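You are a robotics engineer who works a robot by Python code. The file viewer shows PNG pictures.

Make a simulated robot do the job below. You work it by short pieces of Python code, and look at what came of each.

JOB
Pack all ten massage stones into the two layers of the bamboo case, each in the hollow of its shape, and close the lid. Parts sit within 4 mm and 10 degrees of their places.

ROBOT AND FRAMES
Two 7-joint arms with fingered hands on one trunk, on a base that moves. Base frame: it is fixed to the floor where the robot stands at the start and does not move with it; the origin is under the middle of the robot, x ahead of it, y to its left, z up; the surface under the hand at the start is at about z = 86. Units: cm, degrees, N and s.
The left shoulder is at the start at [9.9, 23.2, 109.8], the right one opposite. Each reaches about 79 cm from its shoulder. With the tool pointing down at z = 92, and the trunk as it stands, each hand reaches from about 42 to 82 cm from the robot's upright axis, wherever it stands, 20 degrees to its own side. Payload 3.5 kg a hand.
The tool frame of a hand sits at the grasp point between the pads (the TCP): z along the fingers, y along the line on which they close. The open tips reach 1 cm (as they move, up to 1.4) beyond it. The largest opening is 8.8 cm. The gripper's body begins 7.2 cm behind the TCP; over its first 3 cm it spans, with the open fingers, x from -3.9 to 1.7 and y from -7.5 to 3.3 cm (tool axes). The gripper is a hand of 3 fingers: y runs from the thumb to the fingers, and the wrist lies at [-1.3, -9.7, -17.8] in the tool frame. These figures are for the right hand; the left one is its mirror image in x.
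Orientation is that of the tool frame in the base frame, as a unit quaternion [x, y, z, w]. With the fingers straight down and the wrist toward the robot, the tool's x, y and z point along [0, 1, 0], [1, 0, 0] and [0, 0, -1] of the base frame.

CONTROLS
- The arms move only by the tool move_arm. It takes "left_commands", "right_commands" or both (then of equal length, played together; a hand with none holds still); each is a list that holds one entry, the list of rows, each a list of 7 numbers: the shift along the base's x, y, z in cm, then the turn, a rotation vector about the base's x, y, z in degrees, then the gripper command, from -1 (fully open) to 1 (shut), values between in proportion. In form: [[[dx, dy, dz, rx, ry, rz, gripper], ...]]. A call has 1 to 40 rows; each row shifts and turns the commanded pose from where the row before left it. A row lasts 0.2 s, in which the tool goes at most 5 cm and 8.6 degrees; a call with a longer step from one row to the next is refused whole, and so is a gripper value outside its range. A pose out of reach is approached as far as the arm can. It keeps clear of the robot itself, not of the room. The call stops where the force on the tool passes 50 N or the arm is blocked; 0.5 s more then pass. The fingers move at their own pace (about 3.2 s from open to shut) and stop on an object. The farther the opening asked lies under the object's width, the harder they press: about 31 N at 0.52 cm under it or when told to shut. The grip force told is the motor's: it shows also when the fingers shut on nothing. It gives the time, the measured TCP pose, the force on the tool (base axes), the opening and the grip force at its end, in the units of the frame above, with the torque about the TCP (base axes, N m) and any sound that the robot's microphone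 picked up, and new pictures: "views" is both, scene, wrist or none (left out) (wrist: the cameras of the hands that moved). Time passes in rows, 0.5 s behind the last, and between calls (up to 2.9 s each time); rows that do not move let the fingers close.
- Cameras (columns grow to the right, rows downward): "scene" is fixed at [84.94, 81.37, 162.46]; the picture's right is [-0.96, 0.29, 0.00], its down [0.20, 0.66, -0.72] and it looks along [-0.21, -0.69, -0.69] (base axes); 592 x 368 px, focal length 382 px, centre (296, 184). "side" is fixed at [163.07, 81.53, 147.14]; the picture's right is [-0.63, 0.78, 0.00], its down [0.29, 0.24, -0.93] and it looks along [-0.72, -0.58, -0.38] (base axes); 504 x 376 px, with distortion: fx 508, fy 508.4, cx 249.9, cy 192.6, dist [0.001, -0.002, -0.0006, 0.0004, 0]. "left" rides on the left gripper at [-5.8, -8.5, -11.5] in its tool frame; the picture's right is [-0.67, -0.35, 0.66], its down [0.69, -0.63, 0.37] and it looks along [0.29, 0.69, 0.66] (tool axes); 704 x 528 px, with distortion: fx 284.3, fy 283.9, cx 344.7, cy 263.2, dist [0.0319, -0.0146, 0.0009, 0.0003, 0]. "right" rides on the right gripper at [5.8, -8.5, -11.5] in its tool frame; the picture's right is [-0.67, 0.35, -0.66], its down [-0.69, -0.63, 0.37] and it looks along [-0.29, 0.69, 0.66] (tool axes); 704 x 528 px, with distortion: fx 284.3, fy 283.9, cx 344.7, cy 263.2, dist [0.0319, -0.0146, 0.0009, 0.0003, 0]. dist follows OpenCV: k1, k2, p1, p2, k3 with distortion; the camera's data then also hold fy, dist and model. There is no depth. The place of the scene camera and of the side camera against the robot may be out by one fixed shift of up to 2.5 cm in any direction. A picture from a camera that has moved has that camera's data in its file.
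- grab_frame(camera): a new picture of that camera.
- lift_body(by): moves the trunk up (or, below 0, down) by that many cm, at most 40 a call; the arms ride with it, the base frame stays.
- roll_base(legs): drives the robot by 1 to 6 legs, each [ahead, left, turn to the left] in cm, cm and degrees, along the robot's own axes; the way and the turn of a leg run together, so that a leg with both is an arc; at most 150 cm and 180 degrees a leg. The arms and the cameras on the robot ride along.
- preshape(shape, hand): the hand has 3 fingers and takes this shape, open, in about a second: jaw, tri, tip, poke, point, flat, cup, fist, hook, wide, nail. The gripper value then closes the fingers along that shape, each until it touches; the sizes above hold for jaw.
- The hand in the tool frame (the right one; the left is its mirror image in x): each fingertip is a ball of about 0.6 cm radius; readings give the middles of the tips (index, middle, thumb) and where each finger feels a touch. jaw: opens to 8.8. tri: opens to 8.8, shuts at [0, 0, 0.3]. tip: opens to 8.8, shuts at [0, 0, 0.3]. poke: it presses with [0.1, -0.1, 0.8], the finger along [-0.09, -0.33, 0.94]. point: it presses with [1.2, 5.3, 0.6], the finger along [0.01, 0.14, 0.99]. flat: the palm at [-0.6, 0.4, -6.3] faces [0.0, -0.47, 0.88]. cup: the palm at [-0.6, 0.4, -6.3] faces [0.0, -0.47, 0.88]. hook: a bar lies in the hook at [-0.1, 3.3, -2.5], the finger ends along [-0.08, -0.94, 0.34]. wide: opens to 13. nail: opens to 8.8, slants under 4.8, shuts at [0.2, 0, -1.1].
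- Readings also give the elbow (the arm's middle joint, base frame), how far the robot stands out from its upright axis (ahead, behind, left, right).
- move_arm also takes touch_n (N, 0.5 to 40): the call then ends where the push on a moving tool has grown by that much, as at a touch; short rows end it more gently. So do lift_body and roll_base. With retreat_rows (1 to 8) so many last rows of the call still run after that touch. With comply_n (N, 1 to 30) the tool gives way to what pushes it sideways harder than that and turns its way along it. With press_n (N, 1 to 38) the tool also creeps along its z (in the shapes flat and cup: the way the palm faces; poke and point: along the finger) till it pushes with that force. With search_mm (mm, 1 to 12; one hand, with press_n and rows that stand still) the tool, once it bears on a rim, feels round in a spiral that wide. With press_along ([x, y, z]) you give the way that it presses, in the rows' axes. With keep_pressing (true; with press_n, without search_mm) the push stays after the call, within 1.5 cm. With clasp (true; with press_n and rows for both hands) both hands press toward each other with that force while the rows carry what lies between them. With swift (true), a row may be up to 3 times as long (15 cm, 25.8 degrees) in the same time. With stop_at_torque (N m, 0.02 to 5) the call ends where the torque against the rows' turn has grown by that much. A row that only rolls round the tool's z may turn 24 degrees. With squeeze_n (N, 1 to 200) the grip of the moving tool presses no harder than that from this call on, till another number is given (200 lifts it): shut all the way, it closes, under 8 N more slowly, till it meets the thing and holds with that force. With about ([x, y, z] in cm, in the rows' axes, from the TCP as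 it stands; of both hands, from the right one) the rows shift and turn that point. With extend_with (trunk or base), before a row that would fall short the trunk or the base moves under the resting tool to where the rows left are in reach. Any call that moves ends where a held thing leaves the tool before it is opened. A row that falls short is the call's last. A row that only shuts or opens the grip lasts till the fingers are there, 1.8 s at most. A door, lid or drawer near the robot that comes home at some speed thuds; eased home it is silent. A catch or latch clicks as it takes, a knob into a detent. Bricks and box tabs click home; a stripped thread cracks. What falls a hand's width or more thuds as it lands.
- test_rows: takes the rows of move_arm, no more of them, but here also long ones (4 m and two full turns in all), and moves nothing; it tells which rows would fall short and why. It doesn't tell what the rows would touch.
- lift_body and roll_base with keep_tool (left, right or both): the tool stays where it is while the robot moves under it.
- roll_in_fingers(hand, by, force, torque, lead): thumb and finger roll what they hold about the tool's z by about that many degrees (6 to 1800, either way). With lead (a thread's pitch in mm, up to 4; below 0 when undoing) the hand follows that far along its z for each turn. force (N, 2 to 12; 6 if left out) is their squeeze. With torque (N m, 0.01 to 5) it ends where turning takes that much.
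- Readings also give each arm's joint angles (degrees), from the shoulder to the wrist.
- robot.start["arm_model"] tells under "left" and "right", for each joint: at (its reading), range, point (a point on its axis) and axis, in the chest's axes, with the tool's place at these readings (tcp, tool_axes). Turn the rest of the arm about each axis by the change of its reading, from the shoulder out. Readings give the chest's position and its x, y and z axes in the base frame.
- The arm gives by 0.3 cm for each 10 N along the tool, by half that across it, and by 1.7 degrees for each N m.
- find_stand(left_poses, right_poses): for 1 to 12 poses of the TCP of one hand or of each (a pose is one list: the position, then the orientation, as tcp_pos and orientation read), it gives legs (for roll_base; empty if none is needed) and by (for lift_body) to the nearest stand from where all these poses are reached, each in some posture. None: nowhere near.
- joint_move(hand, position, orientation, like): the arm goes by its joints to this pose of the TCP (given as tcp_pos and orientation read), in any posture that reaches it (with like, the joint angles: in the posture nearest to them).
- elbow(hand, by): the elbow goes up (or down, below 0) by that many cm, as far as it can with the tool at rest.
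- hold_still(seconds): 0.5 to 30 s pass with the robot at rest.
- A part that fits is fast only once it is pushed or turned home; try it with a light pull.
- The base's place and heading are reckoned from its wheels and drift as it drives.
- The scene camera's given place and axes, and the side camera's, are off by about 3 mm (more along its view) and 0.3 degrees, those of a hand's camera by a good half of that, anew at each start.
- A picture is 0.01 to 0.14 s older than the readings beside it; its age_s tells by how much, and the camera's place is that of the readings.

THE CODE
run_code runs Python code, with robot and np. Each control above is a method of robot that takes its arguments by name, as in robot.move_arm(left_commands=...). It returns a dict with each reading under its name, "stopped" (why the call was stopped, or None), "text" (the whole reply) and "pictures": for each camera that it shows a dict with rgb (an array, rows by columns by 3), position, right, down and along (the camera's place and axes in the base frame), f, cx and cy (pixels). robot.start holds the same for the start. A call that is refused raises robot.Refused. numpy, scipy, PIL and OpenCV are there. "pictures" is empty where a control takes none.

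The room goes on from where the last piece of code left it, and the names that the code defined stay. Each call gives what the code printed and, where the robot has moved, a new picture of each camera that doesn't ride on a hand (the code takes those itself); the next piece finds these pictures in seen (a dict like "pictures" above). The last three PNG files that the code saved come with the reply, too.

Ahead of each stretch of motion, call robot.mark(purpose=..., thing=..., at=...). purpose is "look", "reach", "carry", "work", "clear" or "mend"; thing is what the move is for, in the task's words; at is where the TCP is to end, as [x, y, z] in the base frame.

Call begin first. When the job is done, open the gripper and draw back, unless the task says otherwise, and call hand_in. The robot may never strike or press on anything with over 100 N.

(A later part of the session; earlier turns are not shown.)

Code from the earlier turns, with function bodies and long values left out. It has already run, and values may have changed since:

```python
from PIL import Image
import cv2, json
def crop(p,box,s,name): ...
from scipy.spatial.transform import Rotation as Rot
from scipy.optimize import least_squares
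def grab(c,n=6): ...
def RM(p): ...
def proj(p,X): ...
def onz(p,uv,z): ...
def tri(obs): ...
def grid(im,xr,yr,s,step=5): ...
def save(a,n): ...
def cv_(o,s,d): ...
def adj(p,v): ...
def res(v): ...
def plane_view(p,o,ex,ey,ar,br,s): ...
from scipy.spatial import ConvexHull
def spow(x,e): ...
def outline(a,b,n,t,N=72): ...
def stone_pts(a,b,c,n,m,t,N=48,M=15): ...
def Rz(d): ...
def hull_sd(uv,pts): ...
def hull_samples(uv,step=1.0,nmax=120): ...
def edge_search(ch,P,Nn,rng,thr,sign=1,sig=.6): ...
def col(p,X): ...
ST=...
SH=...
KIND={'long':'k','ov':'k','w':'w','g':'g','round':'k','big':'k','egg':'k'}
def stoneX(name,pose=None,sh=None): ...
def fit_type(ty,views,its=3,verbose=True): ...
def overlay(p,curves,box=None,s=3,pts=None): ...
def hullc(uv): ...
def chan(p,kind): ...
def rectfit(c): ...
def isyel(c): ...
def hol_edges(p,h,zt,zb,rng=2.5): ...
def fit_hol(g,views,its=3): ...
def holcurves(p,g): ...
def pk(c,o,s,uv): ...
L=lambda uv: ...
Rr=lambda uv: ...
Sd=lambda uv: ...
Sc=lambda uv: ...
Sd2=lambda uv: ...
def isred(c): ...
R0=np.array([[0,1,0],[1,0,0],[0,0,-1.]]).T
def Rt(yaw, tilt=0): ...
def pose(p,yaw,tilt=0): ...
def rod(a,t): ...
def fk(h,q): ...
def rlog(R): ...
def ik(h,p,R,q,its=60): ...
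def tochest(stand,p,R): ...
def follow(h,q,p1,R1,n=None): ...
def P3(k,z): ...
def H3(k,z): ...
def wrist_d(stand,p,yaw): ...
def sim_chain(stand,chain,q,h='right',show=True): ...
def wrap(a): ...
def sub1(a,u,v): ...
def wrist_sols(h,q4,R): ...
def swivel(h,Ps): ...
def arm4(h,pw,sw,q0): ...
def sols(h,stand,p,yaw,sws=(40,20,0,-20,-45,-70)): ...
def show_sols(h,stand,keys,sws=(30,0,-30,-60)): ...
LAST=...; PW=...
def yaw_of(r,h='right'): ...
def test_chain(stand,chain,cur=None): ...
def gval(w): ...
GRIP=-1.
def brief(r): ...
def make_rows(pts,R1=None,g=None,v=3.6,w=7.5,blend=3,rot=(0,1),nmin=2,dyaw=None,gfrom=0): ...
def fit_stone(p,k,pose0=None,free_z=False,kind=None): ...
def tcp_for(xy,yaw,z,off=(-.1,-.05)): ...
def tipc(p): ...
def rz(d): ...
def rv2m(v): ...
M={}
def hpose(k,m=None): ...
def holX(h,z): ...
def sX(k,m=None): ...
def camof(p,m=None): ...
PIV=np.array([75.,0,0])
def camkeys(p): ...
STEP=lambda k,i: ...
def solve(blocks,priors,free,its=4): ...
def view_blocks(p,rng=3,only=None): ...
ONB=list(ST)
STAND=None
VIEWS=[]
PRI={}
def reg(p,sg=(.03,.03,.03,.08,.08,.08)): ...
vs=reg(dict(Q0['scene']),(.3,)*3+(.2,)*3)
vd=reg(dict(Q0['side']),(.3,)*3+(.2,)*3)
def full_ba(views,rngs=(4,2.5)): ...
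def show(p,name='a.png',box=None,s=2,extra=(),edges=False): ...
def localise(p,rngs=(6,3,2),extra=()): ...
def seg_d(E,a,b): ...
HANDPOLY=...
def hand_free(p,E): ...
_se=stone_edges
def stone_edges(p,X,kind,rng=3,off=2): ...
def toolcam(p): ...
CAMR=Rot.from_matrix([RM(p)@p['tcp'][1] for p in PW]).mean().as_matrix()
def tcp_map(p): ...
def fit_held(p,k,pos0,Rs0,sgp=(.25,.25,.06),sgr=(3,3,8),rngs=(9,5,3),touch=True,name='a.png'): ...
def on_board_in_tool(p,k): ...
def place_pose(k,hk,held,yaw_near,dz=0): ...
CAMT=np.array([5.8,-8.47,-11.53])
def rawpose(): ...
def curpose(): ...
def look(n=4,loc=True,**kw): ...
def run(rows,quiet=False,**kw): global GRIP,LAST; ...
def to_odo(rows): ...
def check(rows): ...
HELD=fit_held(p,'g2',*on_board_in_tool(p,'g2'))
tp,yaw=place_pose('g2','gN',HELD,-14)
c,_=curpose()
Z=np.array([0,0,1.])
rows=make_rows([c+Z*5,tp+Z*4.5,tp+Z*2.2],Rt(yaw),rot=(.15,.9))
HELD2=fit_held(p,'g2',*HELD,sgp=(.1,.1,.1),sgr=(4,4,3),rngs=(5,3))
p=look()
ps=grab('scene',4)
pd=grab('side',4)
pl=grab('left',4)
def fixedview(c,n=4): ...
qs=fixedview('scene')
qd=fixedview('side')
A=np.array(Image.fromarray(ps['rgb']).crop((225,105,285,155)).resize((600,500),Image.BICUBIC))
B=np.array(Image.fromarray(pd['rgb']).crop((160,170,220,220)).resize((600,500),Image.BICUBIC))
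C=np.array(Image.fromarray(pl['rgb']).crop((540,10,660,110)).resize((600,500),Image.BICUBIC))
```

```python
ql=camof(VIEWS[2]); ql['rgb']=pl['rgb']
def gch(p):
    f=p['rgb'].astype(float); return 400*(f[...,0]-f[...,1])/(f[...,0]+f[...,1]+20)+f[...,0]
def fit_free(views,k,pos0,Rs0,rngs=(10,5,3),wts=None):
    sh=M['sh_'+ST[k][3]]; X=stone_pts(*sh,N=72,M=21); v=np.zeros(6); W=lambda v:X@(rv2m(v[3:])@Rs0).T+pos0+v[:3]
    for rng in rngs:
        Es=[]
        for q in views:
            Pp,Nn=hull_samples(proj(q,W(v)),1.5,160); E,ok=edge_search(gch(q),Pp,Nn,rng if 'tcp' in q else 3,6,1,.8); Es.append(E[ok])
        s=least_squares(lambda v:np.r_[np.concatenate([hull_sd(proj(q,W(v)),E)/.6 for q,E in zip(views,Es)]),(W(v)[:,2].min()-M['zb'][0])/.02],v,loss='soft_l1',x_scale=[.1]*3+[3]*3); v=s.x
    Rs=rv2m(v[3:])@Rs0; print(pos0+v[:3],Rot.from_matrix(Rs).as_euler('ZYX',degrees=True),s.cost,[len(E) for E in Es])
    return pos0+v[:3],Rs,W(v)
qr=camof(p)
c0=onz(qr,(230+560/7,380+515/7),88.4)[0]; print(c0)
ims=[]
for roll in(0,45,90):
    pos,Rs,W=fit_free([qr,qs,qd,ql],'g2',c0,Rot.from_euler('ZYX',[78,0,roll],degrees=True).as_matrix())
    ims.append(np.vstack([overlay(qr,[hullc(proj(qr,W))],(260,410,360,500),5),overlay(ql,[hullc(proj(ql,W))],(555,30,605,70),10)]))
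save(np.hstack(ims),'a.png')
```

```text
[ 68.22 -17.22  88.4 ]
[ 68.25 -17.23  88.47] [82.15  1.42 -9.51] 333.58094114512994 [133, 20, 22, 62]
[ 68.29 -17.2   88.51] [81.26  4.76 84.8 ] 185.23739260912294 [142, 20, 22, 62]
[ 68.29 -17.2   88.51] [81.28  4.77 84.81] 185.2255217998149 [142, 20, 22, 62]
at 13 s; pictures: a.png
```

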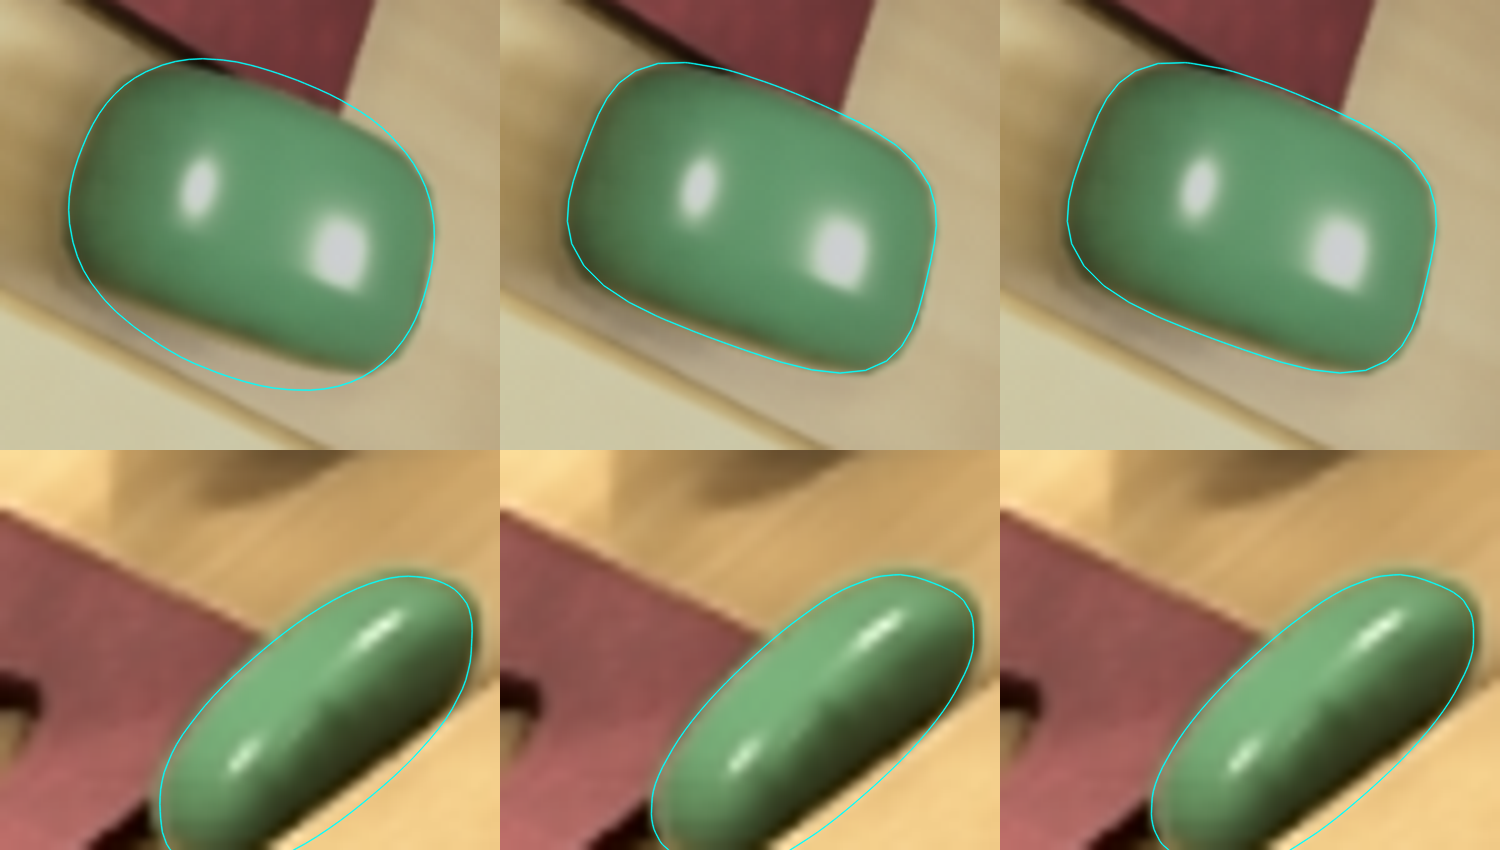

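```python
G2=np.array([68.29,-17.2,88.47]); yw=-8.7
tp=tcp_for(G2,yw,89.35,(-.15,-.15))
robot.mark(purpose="mend",thing="small green massage stone",at=list(map(float,tp)))
rows=make_rows([tp+Z*2.2,tp],Rt(yw),gval(3.6),v=1.6,blend=1,rot=(0,.7))+[[0,0,0,0,0,0,1]]; check(rows); print(len(rows))
run(rows,squeeze_n=4)
p=look(); t,R=tcp_map(p)
Hs=fit_held(p,'g2',R.T@(G2-t),R.T@Rot.from_euler('ZYX',[81.3,0,90],degrees=True).as_matrix(),sgr=(8,8,8))
```

```text
9
t 16.4 stop None | tcp [68.37, -17.14, 89.45] yaw -8.8 F [0.6, 0.0, 1.1] T [-0.02, -0.01, 0.01] w 1.57 gf 3.8
   tips [[0.5, 1.35, 0.27], [-1.03, 1.25, 0.47], [0.16, -1.47, 0.23]] q [92.7, 51.0, -73.8, 80.2, 81.0, -80.6, 88.2] elbow [37.12, -36.56, 109.12]
    {'right_touch': [[0.52, 0.99, 0.38], [-0.88, 0.84, 0.4], [-0.04, -1.04, 0.34]], "right joints allow a turn about the tool's z of": [80.0, -90.0]}
loc v9 [ 0.05  0.09  0.02  0.08  0.06 -0.  ] +- [0.02 0.01 0.02 0.05 0.04 0.05] n 7 med 0.31 {}
   tcp by sight [ 68.35 -17.09  89.46] rot [-8.7  0.1  0.1]
held g2 pos [-0.1  -0.11  0.97] change [ 0.02 -0.06 -0.02  7.08 -3.92  5.51] +- [0.03 0.03 0.05 4.47 4.06 3.48] n 44 med 0.51 euler in level tool [84.7  4.3 96.8]
at 16 s; pictures: scene, side, a.png
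```

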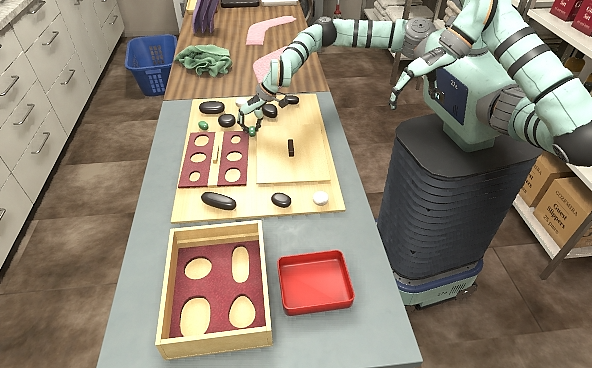

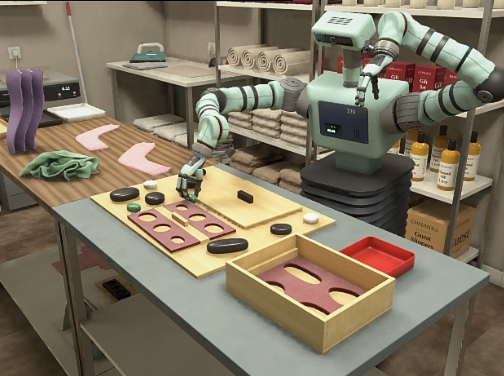

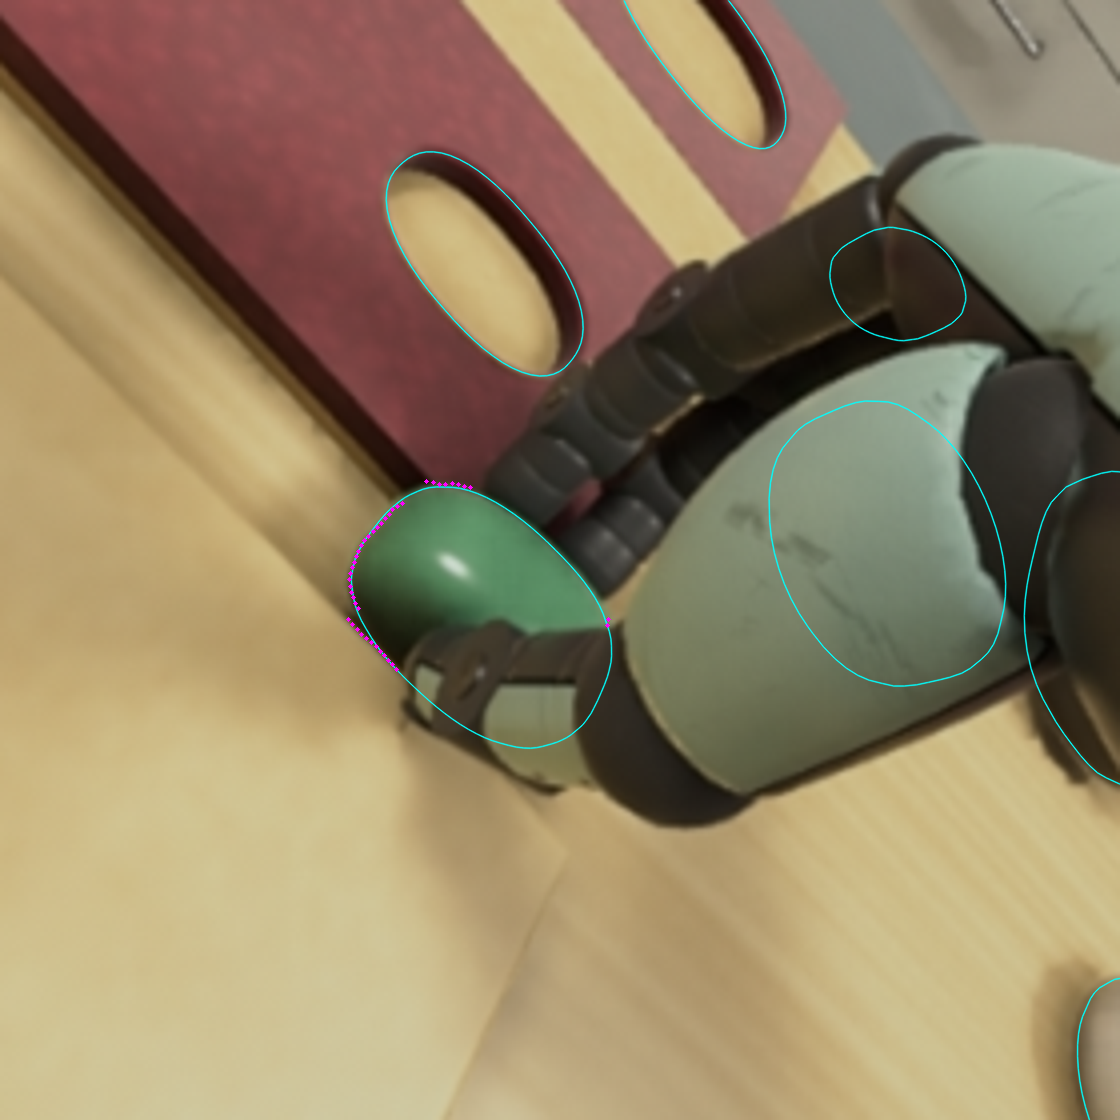

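```python
c,R=curpose(); dv=rz(-11)@np.array([0,-1.,0])
tp=c+dv*5.3+Z*.25
robot.mark(purpose="mend",thing="small green massage stone",at=list(map(float,tp)))
run(make_rows([c+Z*.25+dv*.4,tp],None,v=1.3,blend=.3))
r0=robot.grab_frame(camera='right')['pictures']['right']
p=look()
Hs2=fit_held(p,'g2',*Hs,sgp=(.15,.15,.2),sgr=(8,8,8))
save(np.hstack([overlay(x,[],(260,260,400,380),4) for x in(PW[-2],r0,p)]),'b.png')
```

```text
t 18.1 stop None | tcp [67.44, -22.51, 89.57] yaw -8.8 F [0.5, 0.6, 0.1] T [-0.03, -0.03, 0.02] w 1.51 gf 3.7
   tips [[0.5, 1.35, 0.27], [-0.88, 1.31, 0.44], [0.16, -1.47, 0.23]] q [89.7, 59.0, -72.1, 84.8, 81.4, -77.9, 83.7] elbow [35.18, -40.4, 109.26]
    {'right_touch': [[0.6, 0.92, 0.42], [-0.93, 0.83, 0.35], [0.1, -1.07, 0.22]], "right joints allow a turn about the tool's z of": [90.0, -90.0]}
loc v10 [ 0.02  0.08  0.04  0.02 -0.08  0.02] +- [0.01 0.01 0.01 0.05 0.04 0.04] n 8 med 0.43 {}
   tcp by sight [ 67.45 -22.45  89.64] rot [-8.5  0.   0.1]
held g2 pos [-0.06 -0.13  0.98] change [ 0.04 -0.02  0.   -3.27 -1.8  -0.95] +- [0.02 0.04 0.06 5.41 3.52 2.53] n 38 med 0.11 euler in level tool [85.4  5.8 93.4]
at 18 s; pictures: scene, side, a.png, b.png
```

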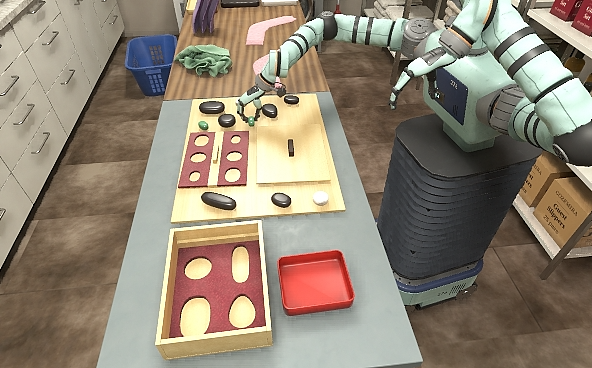

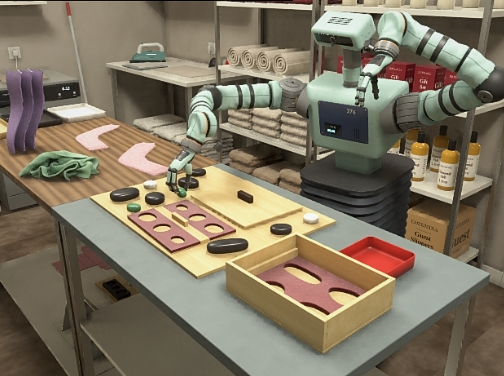

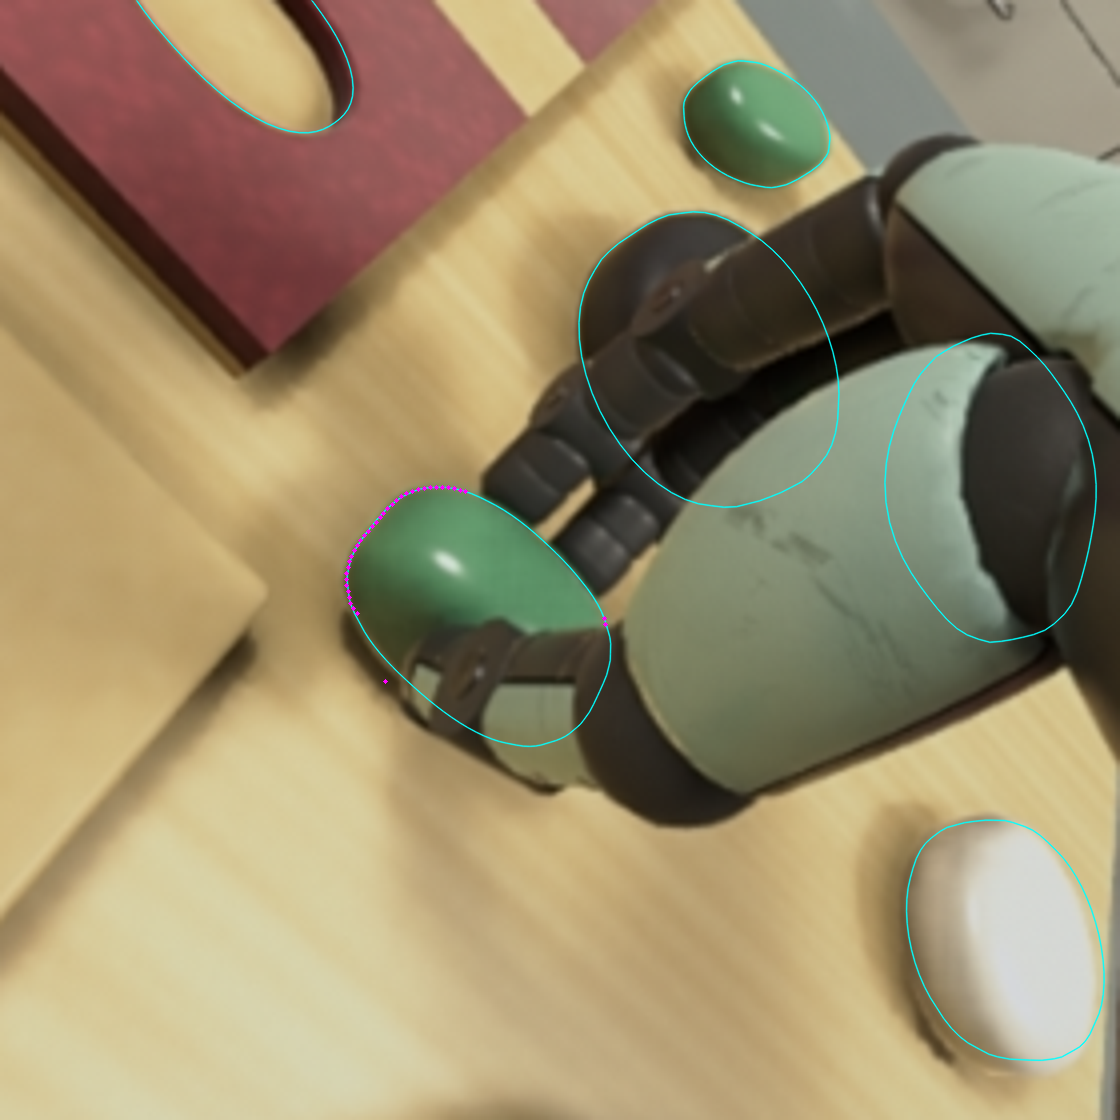

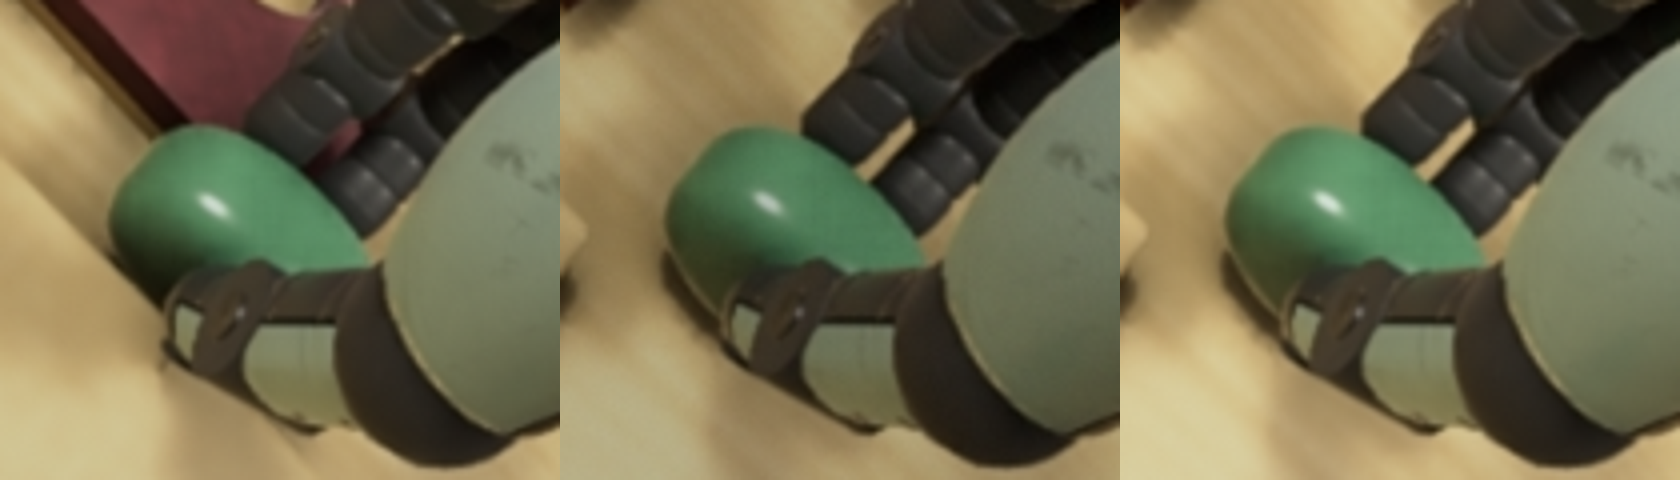

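```python
c,R=curpose(); du=rz(-10)@np.array([-1.,0,0]); g=gval(4.3)
robot.mark(purpose="mend",thing="small green massage stone",at=list(map(float,c+du*3.9+Z*.7)))
steps=[(0,-.15),(0.1,-.1),(.2,0),(.25,0),(.3,0),(.3,0),(.35,.1),(.35,.22),(.35,.2),(.35,.16),(.35,.12),(.35,.08),(.35,.05),(.3,.03)]
rows=[[*(du*a+Z*b),0,0,0,(1 if i==0 else g)] for i,(a,b) in enumerate(steps)]
run(rows)
p=look(); qs=fixedview('scene'); qd=fixedview('side')
show(p,'a.png',(200,170,480,450),4)
save(np.hstack([overlay(qs,[],(225,95,295,155),10),overlay(qd,[],(155,160,225,220),10)]),'b.png')
```

```text
t 21.2 stop None | tcp [63.53, -21.75, 90.3] yaw -8.8 F [-0.3, 0.5, 0.0] T [-0.01, 0.03, -0.01] w 4.14 gf 0.0
   tips [[0.62, 2.73, 0.25], [-0.93, 2.74, 0.26], [0.16, -2.85, 0.27]] q [90.4, 63.8, -73.6, 96.3, 81.9, -81.4, 92.1] elbow [33.65, -42.2, 110.53]
    {"right joints allow a turn about the tool's z of": [100.0, -120.0]}
loc v11 [ 0.04 -0.   -0.01 -0.02 -0.08 -0.1 ] +- [0.01 0.02 0.01 0.05 0.03 0.04] n 8 med 0.35 {}
   tcp by sight [ 63.67 -21.67  90.32] rot [-8.7 -0.1  0. ]
at 21 s; pictures: scene, side, a.png, b.png
```

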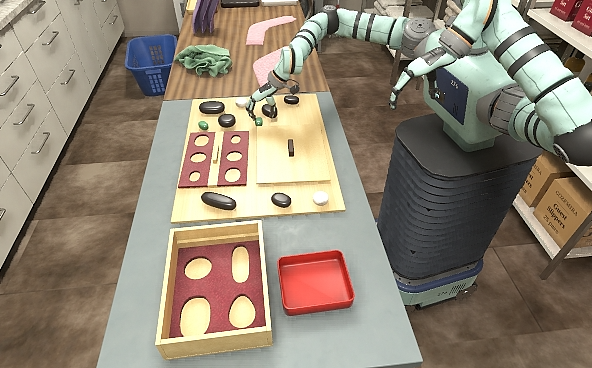

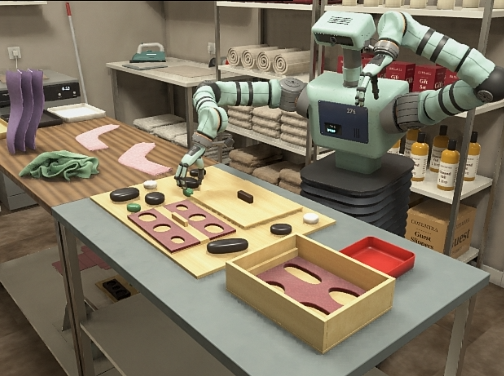

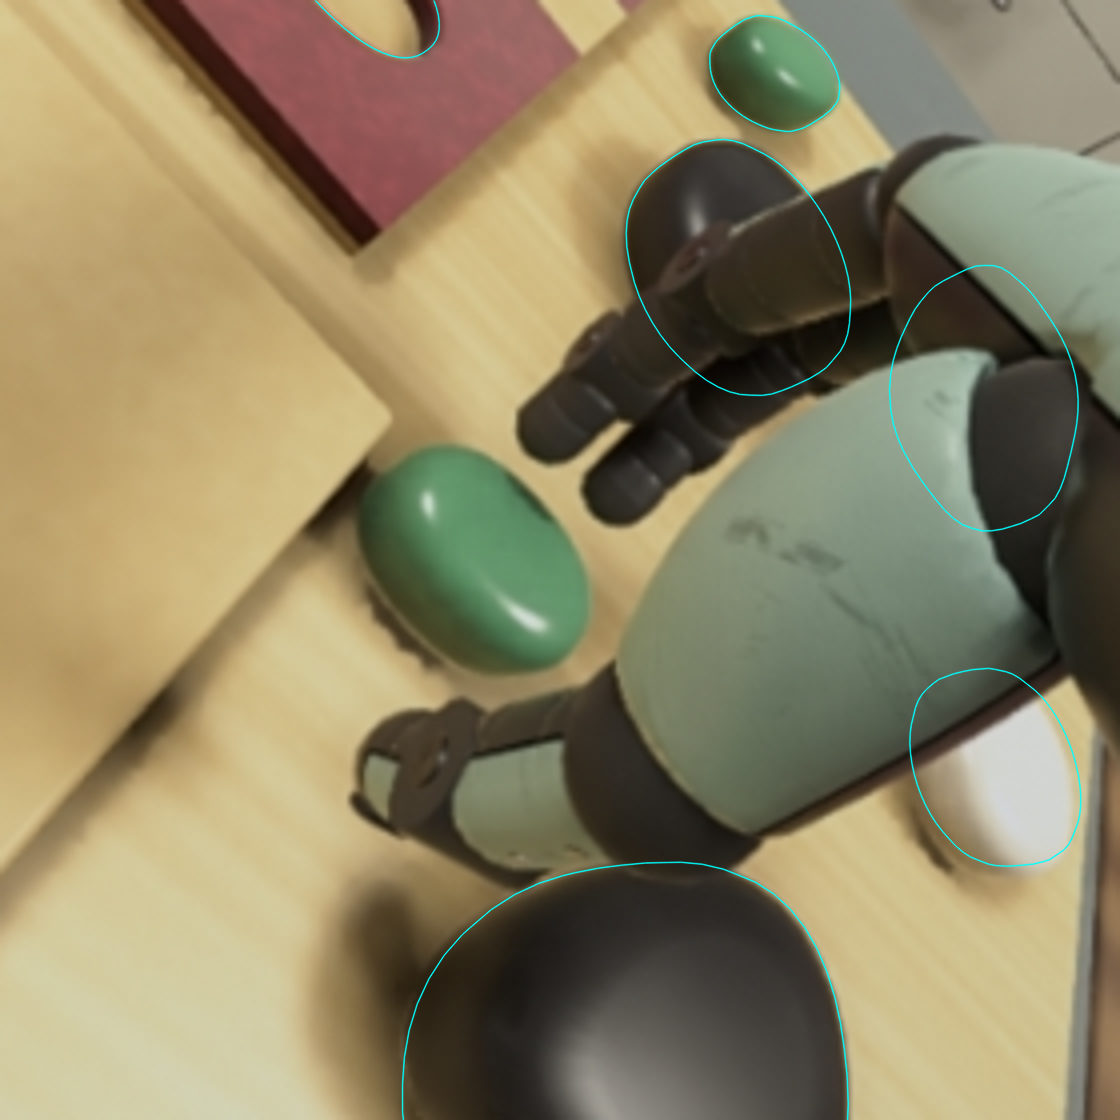

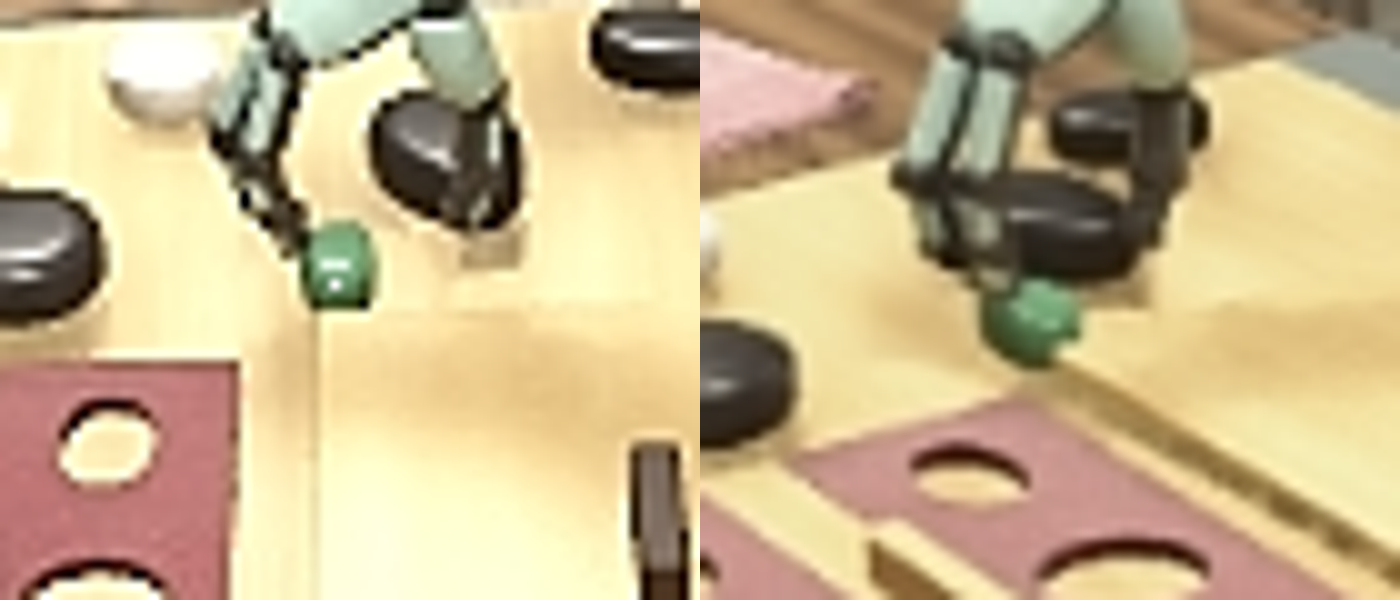

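```python
qr=camof(p); c0=onz(qr,(200+475/4,170+560/4),88.25)[0]
pos,Rs,W=fit_free([qr],'g2',c0,rz(78))
ST['g2b']=[pos[0],pos[1],78,'g']; M['s_g2b']=np.array([pos[0],pos[1],Rot.from_matrix(Rs).as_euler('ZYX',degrees=True)[0]]); p['stones'].append('g2b'); ONB.append('g2b')
M['sh_egg']=np.array([3.58,2.47,1.35,2.02,3.5,.2]); PRI['sh_egg']=(M['sh_egg'].copy(),(.1,.1,.2,.05,.3,.01))
VIEWS[7]['skip']=True
full_ba([v for v in VIEWS if not v.get('skip')],(5,3,2))
show(p,'a.png',(220,190,480,528),4,edges=True)
# free ring profile of the green stone
zs=np.array([0,.1,.3,.6,.9,1.2,1.5,1.8,2.0,2.1])
o=outline(1.97,1.26,2.34,0,64)
def prof(v): return np.vstack([np.c_[o*[v[11],v[12]]*r,np.full(64,z*v[10])] for r,z in zip(v[:10],zs)])
data=[]
for vw,k in((VIEWS[4],'g2'),(VIEWS[5],'g2'),(p,'g2b'),(p,'g1'),(VIEWS[10],'g1')):
    q=camof(vw); data.append((q,k,stone_edges(q,sX(k),'g',3,2.5)))
q8=camof(VIEWS[8]); X=stone_pts(*M['sh_g'])@Rot.from_euler('ZYX',[81.3,0,90],degrees=True).as_matrix().T+G2
Pp,Nn=hull_samples(proj(q8,X),1.5,160); E8,ok=edge_search(gch(q8),Pp,Nn,5,6,1,.8); E8=E8[ok]
for roll in(90,-90):
    def res(v):
        X=prof(v); out=[hull_sd(proj(q,X@rz(M['s_'+k][2]).T+[*(M['s_'+k][:2]+v[19+2*i:21+2*i]),M['zb'][0]]),E) for i,(q,k,E) in enumerate(data)]
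        Wd=(X-[0,0,1.05])@Rot.from_euler('ZYX',v[16:19]+[81.3,0,roll],degrees=True).as_matrix().T+G2+v[13:16]
        return np.r_[np.concatenate(out),hull_sd(proj(q8,Wd),E8),(Wd[:,2].min()-M['zb'][0])*30,v[19:]*5,v[16:19]/5,np.diff(np.diff(v[:10])/np.diff(zs))*.5,(v[4]+v[5]-2)*50]
    s=least_squares(res,np.r_[[.5,.72,.88,.98,1,1,.98,.88,.72,.5],1,1,1,np.zeros(16)],loss='soft_l1',f_scale=.5)
    print(roll,s.cost,s.x[:10],(zs*s.x[10]),s.x[11:19])
```

```text
[ 64.85 -21.88  88.38] [82.66 -4.68 12.64] 13.148016119972661 [118]
case [87.49 35.18 -9.73 88.01  0.93] +- [0.11 0.1  0.13 0.12 0.02]
he [ 0.03  0.03 -0.05  0.06 -0.01 -0.06] +- [0.09 0.1  0.11 0.06 0.05 0.08]
hs_big [ 4.6   3.04  2.47 -0.  ] +- 
hs_egg [3.76 2.66 2.02 0.2 ] +- 
hs_g [2.15 1.49 2.35 0.  ] +- 
hs_long [ 5.14  2.03  2.74 -0.  ] +- 
hs_ov [ 2.98  2.2   2.25 -0.  ] +- 
hs_round [ 3.08  3.03  2.   -0.  ] +- 
hs_w [ 2.32  2.34  2.   -0.  ] +- 
lay_case [4.72 5.86] +- 
lay_tray [5.3 8.2] +- 
s_big [ 78.47 -34.77 -16.95] +- [0.11 0.11 0.73]
s_egg [ 59.7  -26.87 107.19] +- [0.1  0.1  0.38]
s_g1 [ 82.7  -25.42 -59.6 ] +- [0.1  0.1  0.86]
s_g2 [ 53.56 -20.86  76.86] +- [0.1 0.1 0.7]
s_g2b [ 64.96 -21.98  77.07] +- [0.1  0.1  0.97]
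s_long [ 83.38  10.1  -37.74] +- [0.1  0.09 0.54]
s_ov1 [ 67.57  14.32 -45.73] +- [0.1  0.09 1.47]
s_ov2 [ 50.71 -32.   -32.19] +- [0.1  0.11 0.84]
s_round [ 74.9  -25.51   1.59] +- [0.1 0.1 2.4]
s_w1 [ 57.52  16.71 -33.65] +- [0.1  0.1  4.68]
s_w2 [ 68.11 -35.54  -2.11] +- [0.1  0.12 4.41]
sh_big [4.34 2.82 1.38 2.64 3.52 0.  ] +- 
sh_egg [3.59 2.5  1.38 2.06 3.85 0.18] +- 
sh_g [ 1.97  1.25  1.07  2.35  3.44 -0.  ] +- 
sh_long [4.94 1.78 1.37 2.81 3.48 0.  ] +- 
sh_ov [2.77 1.98 1.07 2.32 3.46 0.  ] +- 
sh_round [2.87 2.86 1.38 2.   3.52 0.  ] +- 
sh_w [2.   2.15 1.15 2.   2.79 0.  ] +- 
tray [ 81.12  -8.54 -13.99  88.25   0.66] +- [0.1  0.09 0.08 0.12 0.01]
v0 [ 0.25 -0.07  0.1  -0.01 -0.04 -0.13] +- 
v1 [ 0.14 -0.13 -0.18  0.06  0.13  0.03] +- 
v10 [ 0.    0.07  0.01 -0.03 -0.06 -0.05] +- 
v11 [-0.01 -0.03  0.01 -0.04 -0.02 -0.1 ] +- 
v2 [-0.09 -0.07  0.02  0.06 -0.03 -0.  ] +- 
v3 [ 0.06 -0.05  0.06 -0.02 -0.   -0.04] +- 
v4 [ 0.01 -0.09  0.06 -0.05 -0.    0.06] +- 
v5 [-0.09  0.05 -0.03  0.04  0.07  0.08] +- 
v6 [ 0.06  0.04  0.04 -0.02  0.02  0.06] +- 
v8 [-0.08 -0.02 -0.06  0.07 -0.05 -0.01] +- 
v9 [ 0.06  0.06 -0.02  0.06  0.06  0.03] +- 
zb [87.14] +- [0.12]
med 0.24577983407123277
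90 44.948690740415415 [0.   0.83 0.93 0.98 1.   1.   0.99 0.91 0.74 0.37] [0.   0.1  0.29 0.58 0.87 1.15 1.44 1.73 1.92 2.02] [ 1.02  1.    0.05  0.01  0.08 -0.3   0.56 -0.18]
-90 36.4199408730698 [0.43 0.78 0.9  0.98 1.   1.   1.01 0.96 0.88 0.79] [0.   0.09 0.28 0.56 0.83 1.11 1.39 1.67 1.86 1.95] [ 1.    0.99 -0.02 -0.06 -0.05 -0.58  5.02 -0.52]
at 21 s; pictures: a.png
```

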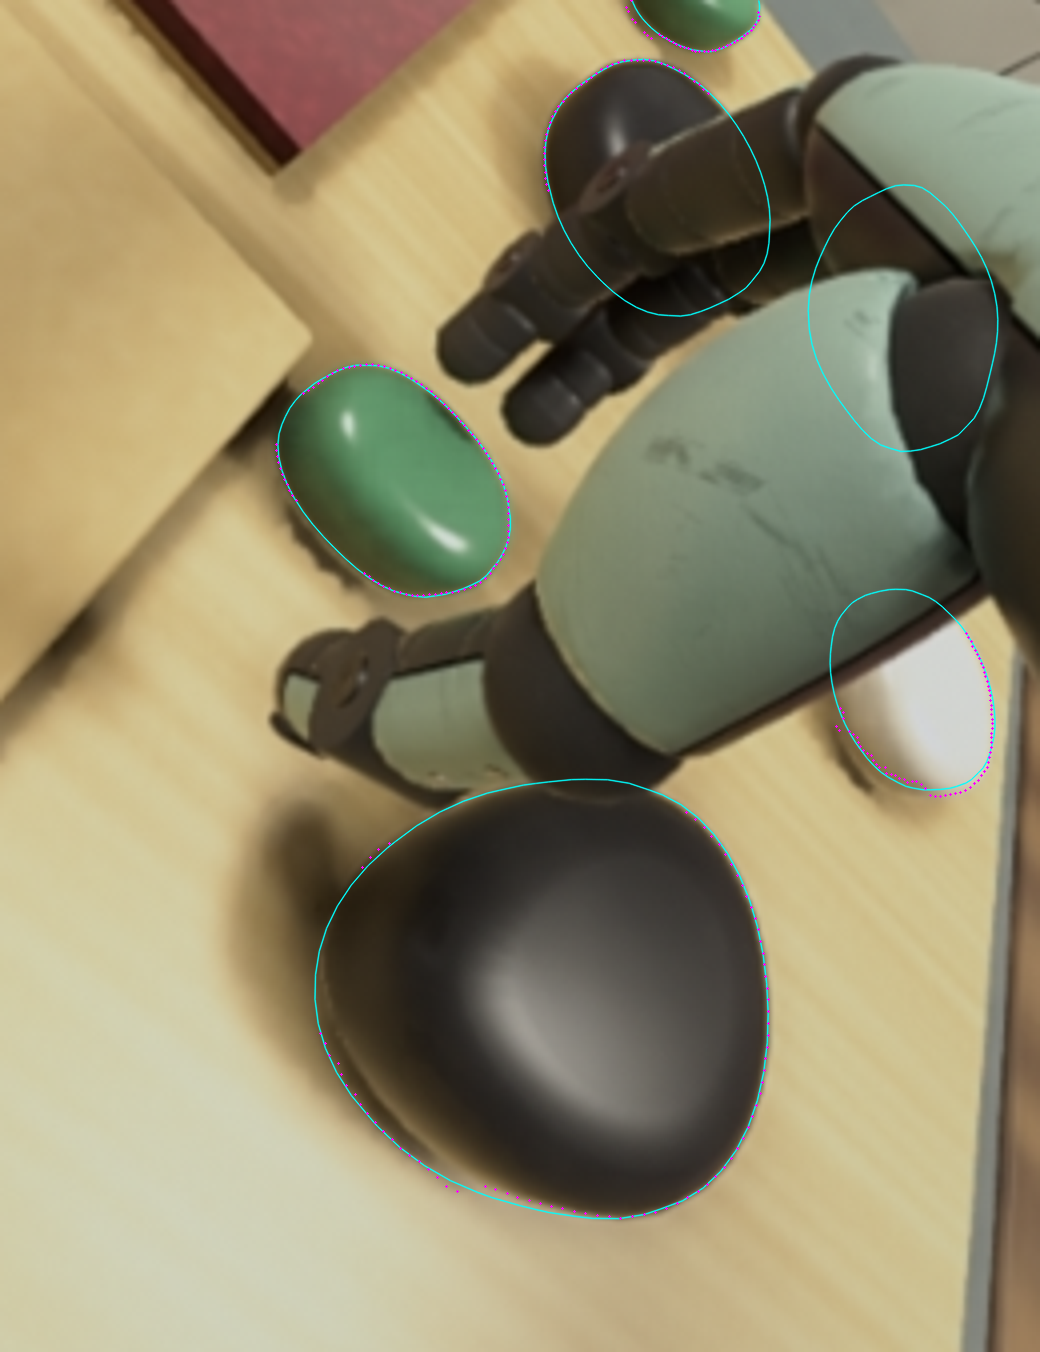

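```python
def asym_pts(a,b,ct,cb,n,mt,mb,t,N=64,Mv=13):
    o=outline(a,b,n,t,N); out=[]
    for c,m,sg in((ct,mt,1),(cb,mb,-1)):
        ph=np.linspace(0,1.35,Mv); r=(np.cos(ph)**m+np.sin(ph)**m)**(-1/m)
        out+=[np.c_[o*ri*np.cos(p_),np.full(N,cb+sg*c*ri*np.sin(p_))] for ri,p_ in zip(r,ph)]
    return np.vstack(out)
def fit_asym(keys):
    ty=ST[keys[0]][3]; sh=M['sh_'+ty]; data=[]
    for vw in VIEWS:
        for j,k in enumerate(keys):
            if k in vw['stones'] and not vw.get('skip'):
                q=camof(vw); uv=proj(q,sX(k))
                if uv.min()<-100 or uv.max()>800: continue
                E=stone_edges(q,sX(k),KIND[ty],2.5,2.5)
                if len(E)>15: data.append((q,j,E))
    def res(v):
        X=asym_pts(*v[:8]); return np.r_[np.concatenate([hull_sd(proj(q,X@rz(v[10+3*j]).T+[v[8+3*j],v[9+3*j],M['zb'][0]]),E) for q,j,E in data]),(v[7]-sh[5])*300,(v[2]-v[3])*20,(v[4]-M['hs_'+ty][2])*20]
    s=least_squares(res,np.r_[sh[0],sh[1],sh[2],sh[2],sh[3],3.5,3.5,sh[5],np.ravel([M['s_'+k] for k in keys])],loss='soft_l1',f_scale=.3,max_nfev=20)
    print(keys,s.x.round(2),round(s.cost,1),len(s.fun))
for ks in(['g1','g2'],['g2b'],['ov1','ov2'],['egg'],['round'],['big'],['long']): fit_asym(ks)
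def res(v):
    X=asym_pts(v[0],1.25,v[1],v[1],2.35,v[2],v[3],0)-[0,0,v[1]]; W=X@Rot.from_euler('ZYX',[v[4],0,90+v[7]],degrees=True).as_matrix().T+[v[5],v[6],M['zb'][0]+1.25]
    return np.r_[hull_sd(proj(q8,W),E8),v[7]/2]
s=least_squares(res,[1.97,1.05,3.5,3.5,81,68.3,-17.2,0],loss='soft_l1',f_scale=.3); print('on side (first exponent: tray side)',s.x,s.cost)
save(np.hstack([overlay(VIEWS[5],[],(250,295,335,375),6),overlay(p,[],(277,270,362,350),6),overlay(VIEWS[4],[],(205,312,290,392),6)]),'a.png')
```

```text
['g1', 'g2'] [  1.97   1.24   1.03   1.04   2.37   4.18   3.37  -0.    82.69 -25.41 -59.55  53.56 -20.85  76.76] 27.0 801
['g2b'] [  1.96   1.25   1.06   1.06   2.35   4.06   3.04  -0.    64.93 -21.95  77.22] 2.0 98
['ov1', 'ov2'] [  2.77   1.98   1.04   1.04   2.3    3.89   3.36   0.    67.57  14.32 -45.35  50.7  -32.   -32.19] 10.9 629
['egg'] [  3.5    2.47   1.33   1.35   2.14   4.74   4.24   0.16  59.71 -26.89 107.15] 54.9 504
['round'] [  2.85   2.85   1.33   1.34   1.99   4.06   3.45   0.    74.9  -25.51   1.45] 20.3 631
['big'] [  4.34   2.85   1.3    1.31   2.49   4.39   3.54   0.    78.46 -34.8  -16.26] 6.2 280
['long'] [  4.94   1.78   1.34   1.34   2.75   3.85   3.45   0.    83.37  10.1  -37.79] 4.8 371
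code30:5: RuntimeWarning: divide by zero encountered in power
  ph=np.linspace(0,1.35,Mv); r=(np.cos(ph)**m+np.sin(ph)**m)**(-1/m)
code30:6: RuntimeWarning: invalid value encountered in multiply
  out+=[np.c_[o*ri*np.cos(p_),np.full(N,cb+sg*c*ri*np.sin(p_))] for ri,p_ in zip(r,ph)]
code30:6: RuntimeWarning: invalid value encountered in scalar multiply
  out+=[np.c_[o*ri*np.cos(p_),np.full(N,cb+sg*c*ri*np.sin(p_))] for ri,p_ in zip(r,ph)]
code30:23: RuntimeWarning: invalid value encountered in matmul
  X=asym_pts(v[0],1.25,v[1],v[1],2.35,v[2],v[3],0)-[0,0,v[1]]; W=X@Rot.from_euler('ZYX',[v[4],0,90+v[7]],degrees=True).as_matrix().T+[v[5],v[6],M['zb'][0]+1.25]
Traceback (most recent call last):
  File "code30", line 25, in <module>
    s=least_squares(res,[1.97,1.05,3.5,3.5,81,68.3,-17.2,0],loss='soft_l1',f_scale=.3); print('on side (first exponent: tray side)',s.x,s.cost)
  File "code30", line 24, in res
    return np.r_[hull_sd(proj(q8,W),E8),v[7]/2]
                 ~~~~~~~^^^^^^^^^^^^^^^
  File "code7", line 19, in hull_sd
    e=ConvexHull(uv).equations
      ~~~~~~~~~~^^^^
ValueError: Points cannot contain NaN
at 21 s; pictures: none, as the robot has not moved
```

```python
for ty,c_ in dict(g=1.04,ov=1.04,w=1.04,egg=1.34,round=1.34,big=1.33,long=1.34).items():
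    M['sh_'+ty][2]=c_; M['sh_'+ty][4]=3.9
M['sh_w'][:2]=2.12; M['sh_big'][1]=2.85; M['sh_big'][3]=2.5
for ty in SH: PRI['sh_'+ty]=(M['sh_'+ty].copy(),(.02,.02,.02,.05,.1,.01))
s=M['s_g2b']; yaw=s[2]-90; tp=tcp_for(s,yaw,88.45,(-.12,-.12)); c,_=curpose()
robot.mark(purpose="mend",thing="small green massage stone",at=list(map(float,tp)))
run(make_rows([[tp[0],tp[1],c[2]],tp],Rt(yaw),v=1.3,blend=.6,rot=(0,.6))+[[0,0,0,0,0,0,1]],squeeze_n=4)
ONB.remove('g2b'); p=look(); HELD=fit_held(p,'g2b',*on_board_in_tool(p,'g2b'))
```

```text
t 23.7 stop None | tcp [65.04, -21.85, 88.42] yaw -12.9 F [0.0, -0.1, -0.2] T [0.01, 0.01, -0.01] w 2.21 gf 4.1
   tips [[0.48, 1.53, 0.43], [-0.87, 1.76, 0.28], [0.02, -1.74, 0.16]] q [89.5, 60.4, -74.6, 91.5, 80.0, -81.8, 95.1] elbow [34.61, -40.99, 109.46]
    {'right_touch': [[0.52, 1.18, 0.29], [-0.89, 1.16, 0.31], [-0.02, -1.28, 0.26]], "right joints allow a turn about the tool's z of": [90.0, -110.0]}
loc v12 [-0.08 -0.01  0.01  0.02 -0.02 -0.14] +- [0.01 0.01 0.01 0.05 0.03 0.04] n 8 med 0.29 {}
   tcp by sight [ 65.02 -21.85  88.4 ] rot [-12.9   0.2   0.1]
held g2b pos [-0.16 -0.01  0.18] change [-0.02  0.01 -0.03  0.34 -0.93  1.09] +- [0.02 0.03 0.05 2.86 2.41 3.07] n 33 med 0.19 euler in level tool [88.9  1.   0.1]
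at 24 s; pictures: scene, side, a.png
```

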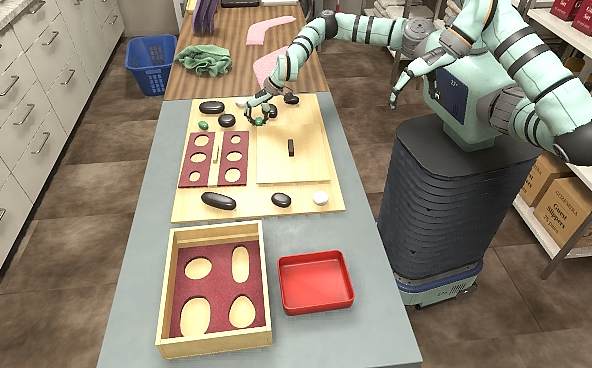

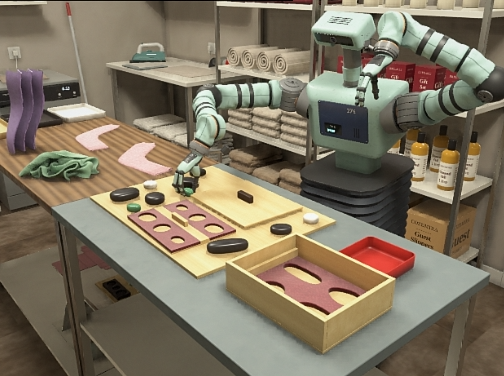

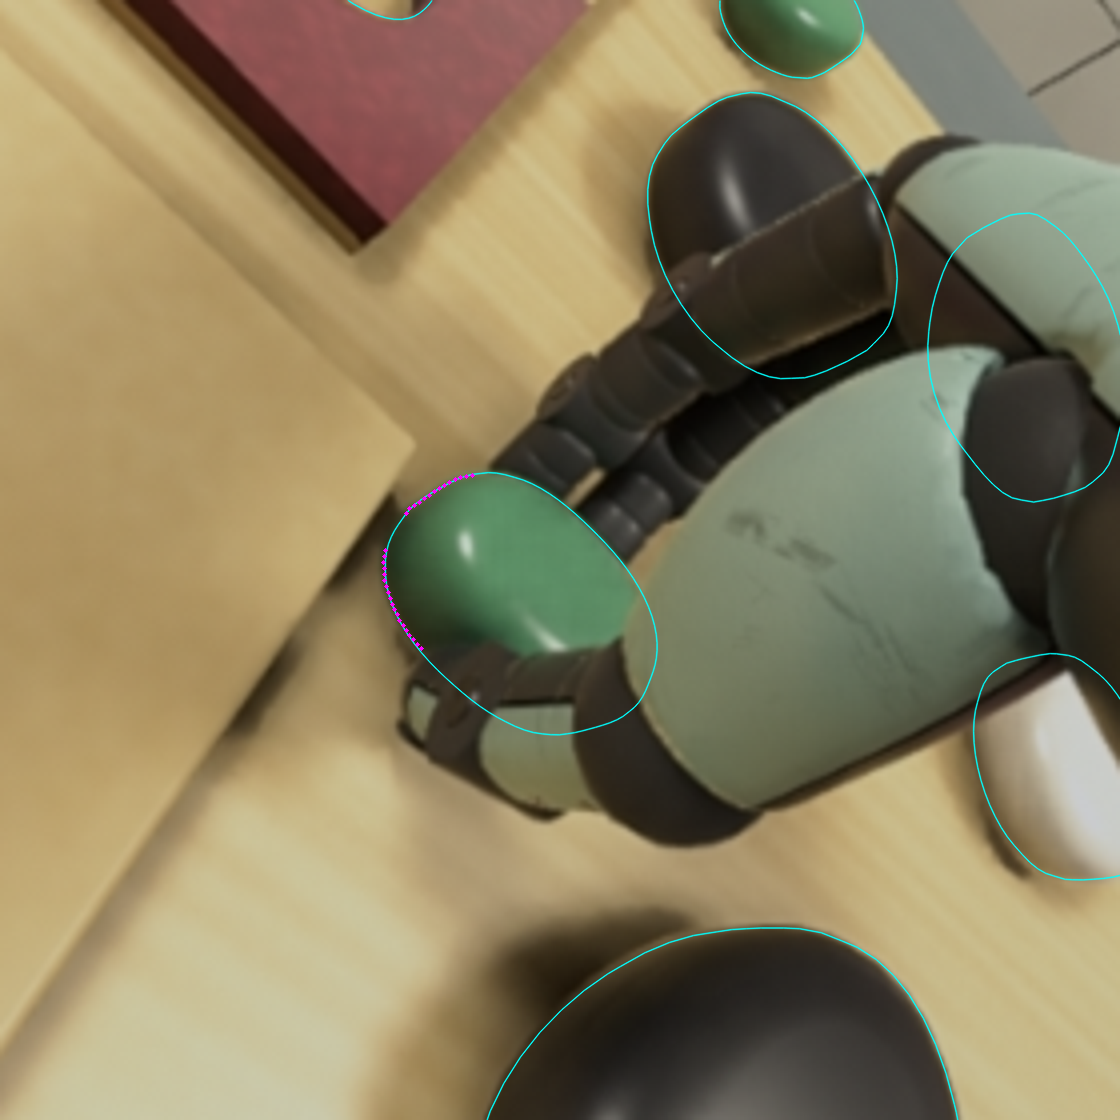

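```python
c,_=curpose(); tp,yaw=place_pose('g2b','gN',HELD,-14)
robot.mark(purpose="mend",thing="small green massage stone",at=list(map(float,c+Z*.8)))
run(make_rows([c+Z*.8],None,v=1.3))
f1=robot.grab_frame(camera='right')['pictures']['right']
LAST=robot.hold_still(seconds=1.5); brief(LAST)
p=look(); H2=fit_held(p,'g2b',*HELD,sgp=(.1,.1,.15),sgr=(5,5,3),rngs=(6,3))
save(np.hstack([overlay(x,[],(270,260,400,390),4) for x in(PW[-2],f1,p)]),'b.png')
```

```text
t 24.7 stop None | tcp [65.04, -22.01, 89.16] yaw -12.9 F [0.7, -0.9, -0.4] T [-0.02, 0.01, 0.03] w 2.18 gf 3.9
   tips [[0.48, 1.53, 0.43], [-0.87, 1.76, 0.28], [0.02, -1.74, 0.16]] q [90.2, 60.7, -74.2, 91.5, 81.1, -82.6, 94.8] elbow [34.61, -41.14, 109.91]
    {'right_touch': [[0.48, 1.15, 0.34], [-0.87, 1.12, 0.31], [0.02, -1.28, 0.18]], "right joints allow a turn about the tool's z of": [90.0, -110.0]}
t 26.2 stop None | tcp [65.03, -22.01, 89.14] yaw -12.9 F [0.2, 0.5, 0.0] T [0.01, 0.02, 0.0] w 2.18 gf 3.9
   tips [[0.48, 1.53, 0.43], [-0.87, 1.76, 0.28], [0.02, -1.74, 0.16]] q [90.2, 60.7, -74.3, 91.5, 81.1, -82.5, 94.8] elbow [34.61, -41.14, 109.91]
    {'right_mean force': [0.0, -0.08, -0.53], 'right_touch': [[0.48, 1.21, 0.3], [-0.91, 1.3, 0.34], [-0.07, -1.26, 0.17]]}
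loc v13 [-0.14  0.02  0.02  0.04  0.03 -0.07] +- [0.01 0.01 0.01 0.04 0.03 0.04] n 8 med 0.31 {}
   tcp by sight [ 65.04 -21.87  89.19] rot [-12.9   0.2   0. ]
held g2b pos [-0.15  0.02  0.18] change [ 0.01  0.03 -0.    0.69 -1.88 -1.73] +- [0.02 0.03 0.07 4.41 3.14 2.45] n 35 med 0.19 euler in level tool [90.6  2.9  0.8]
at 26 s; pictures: scene, side, a.png, b.png
```

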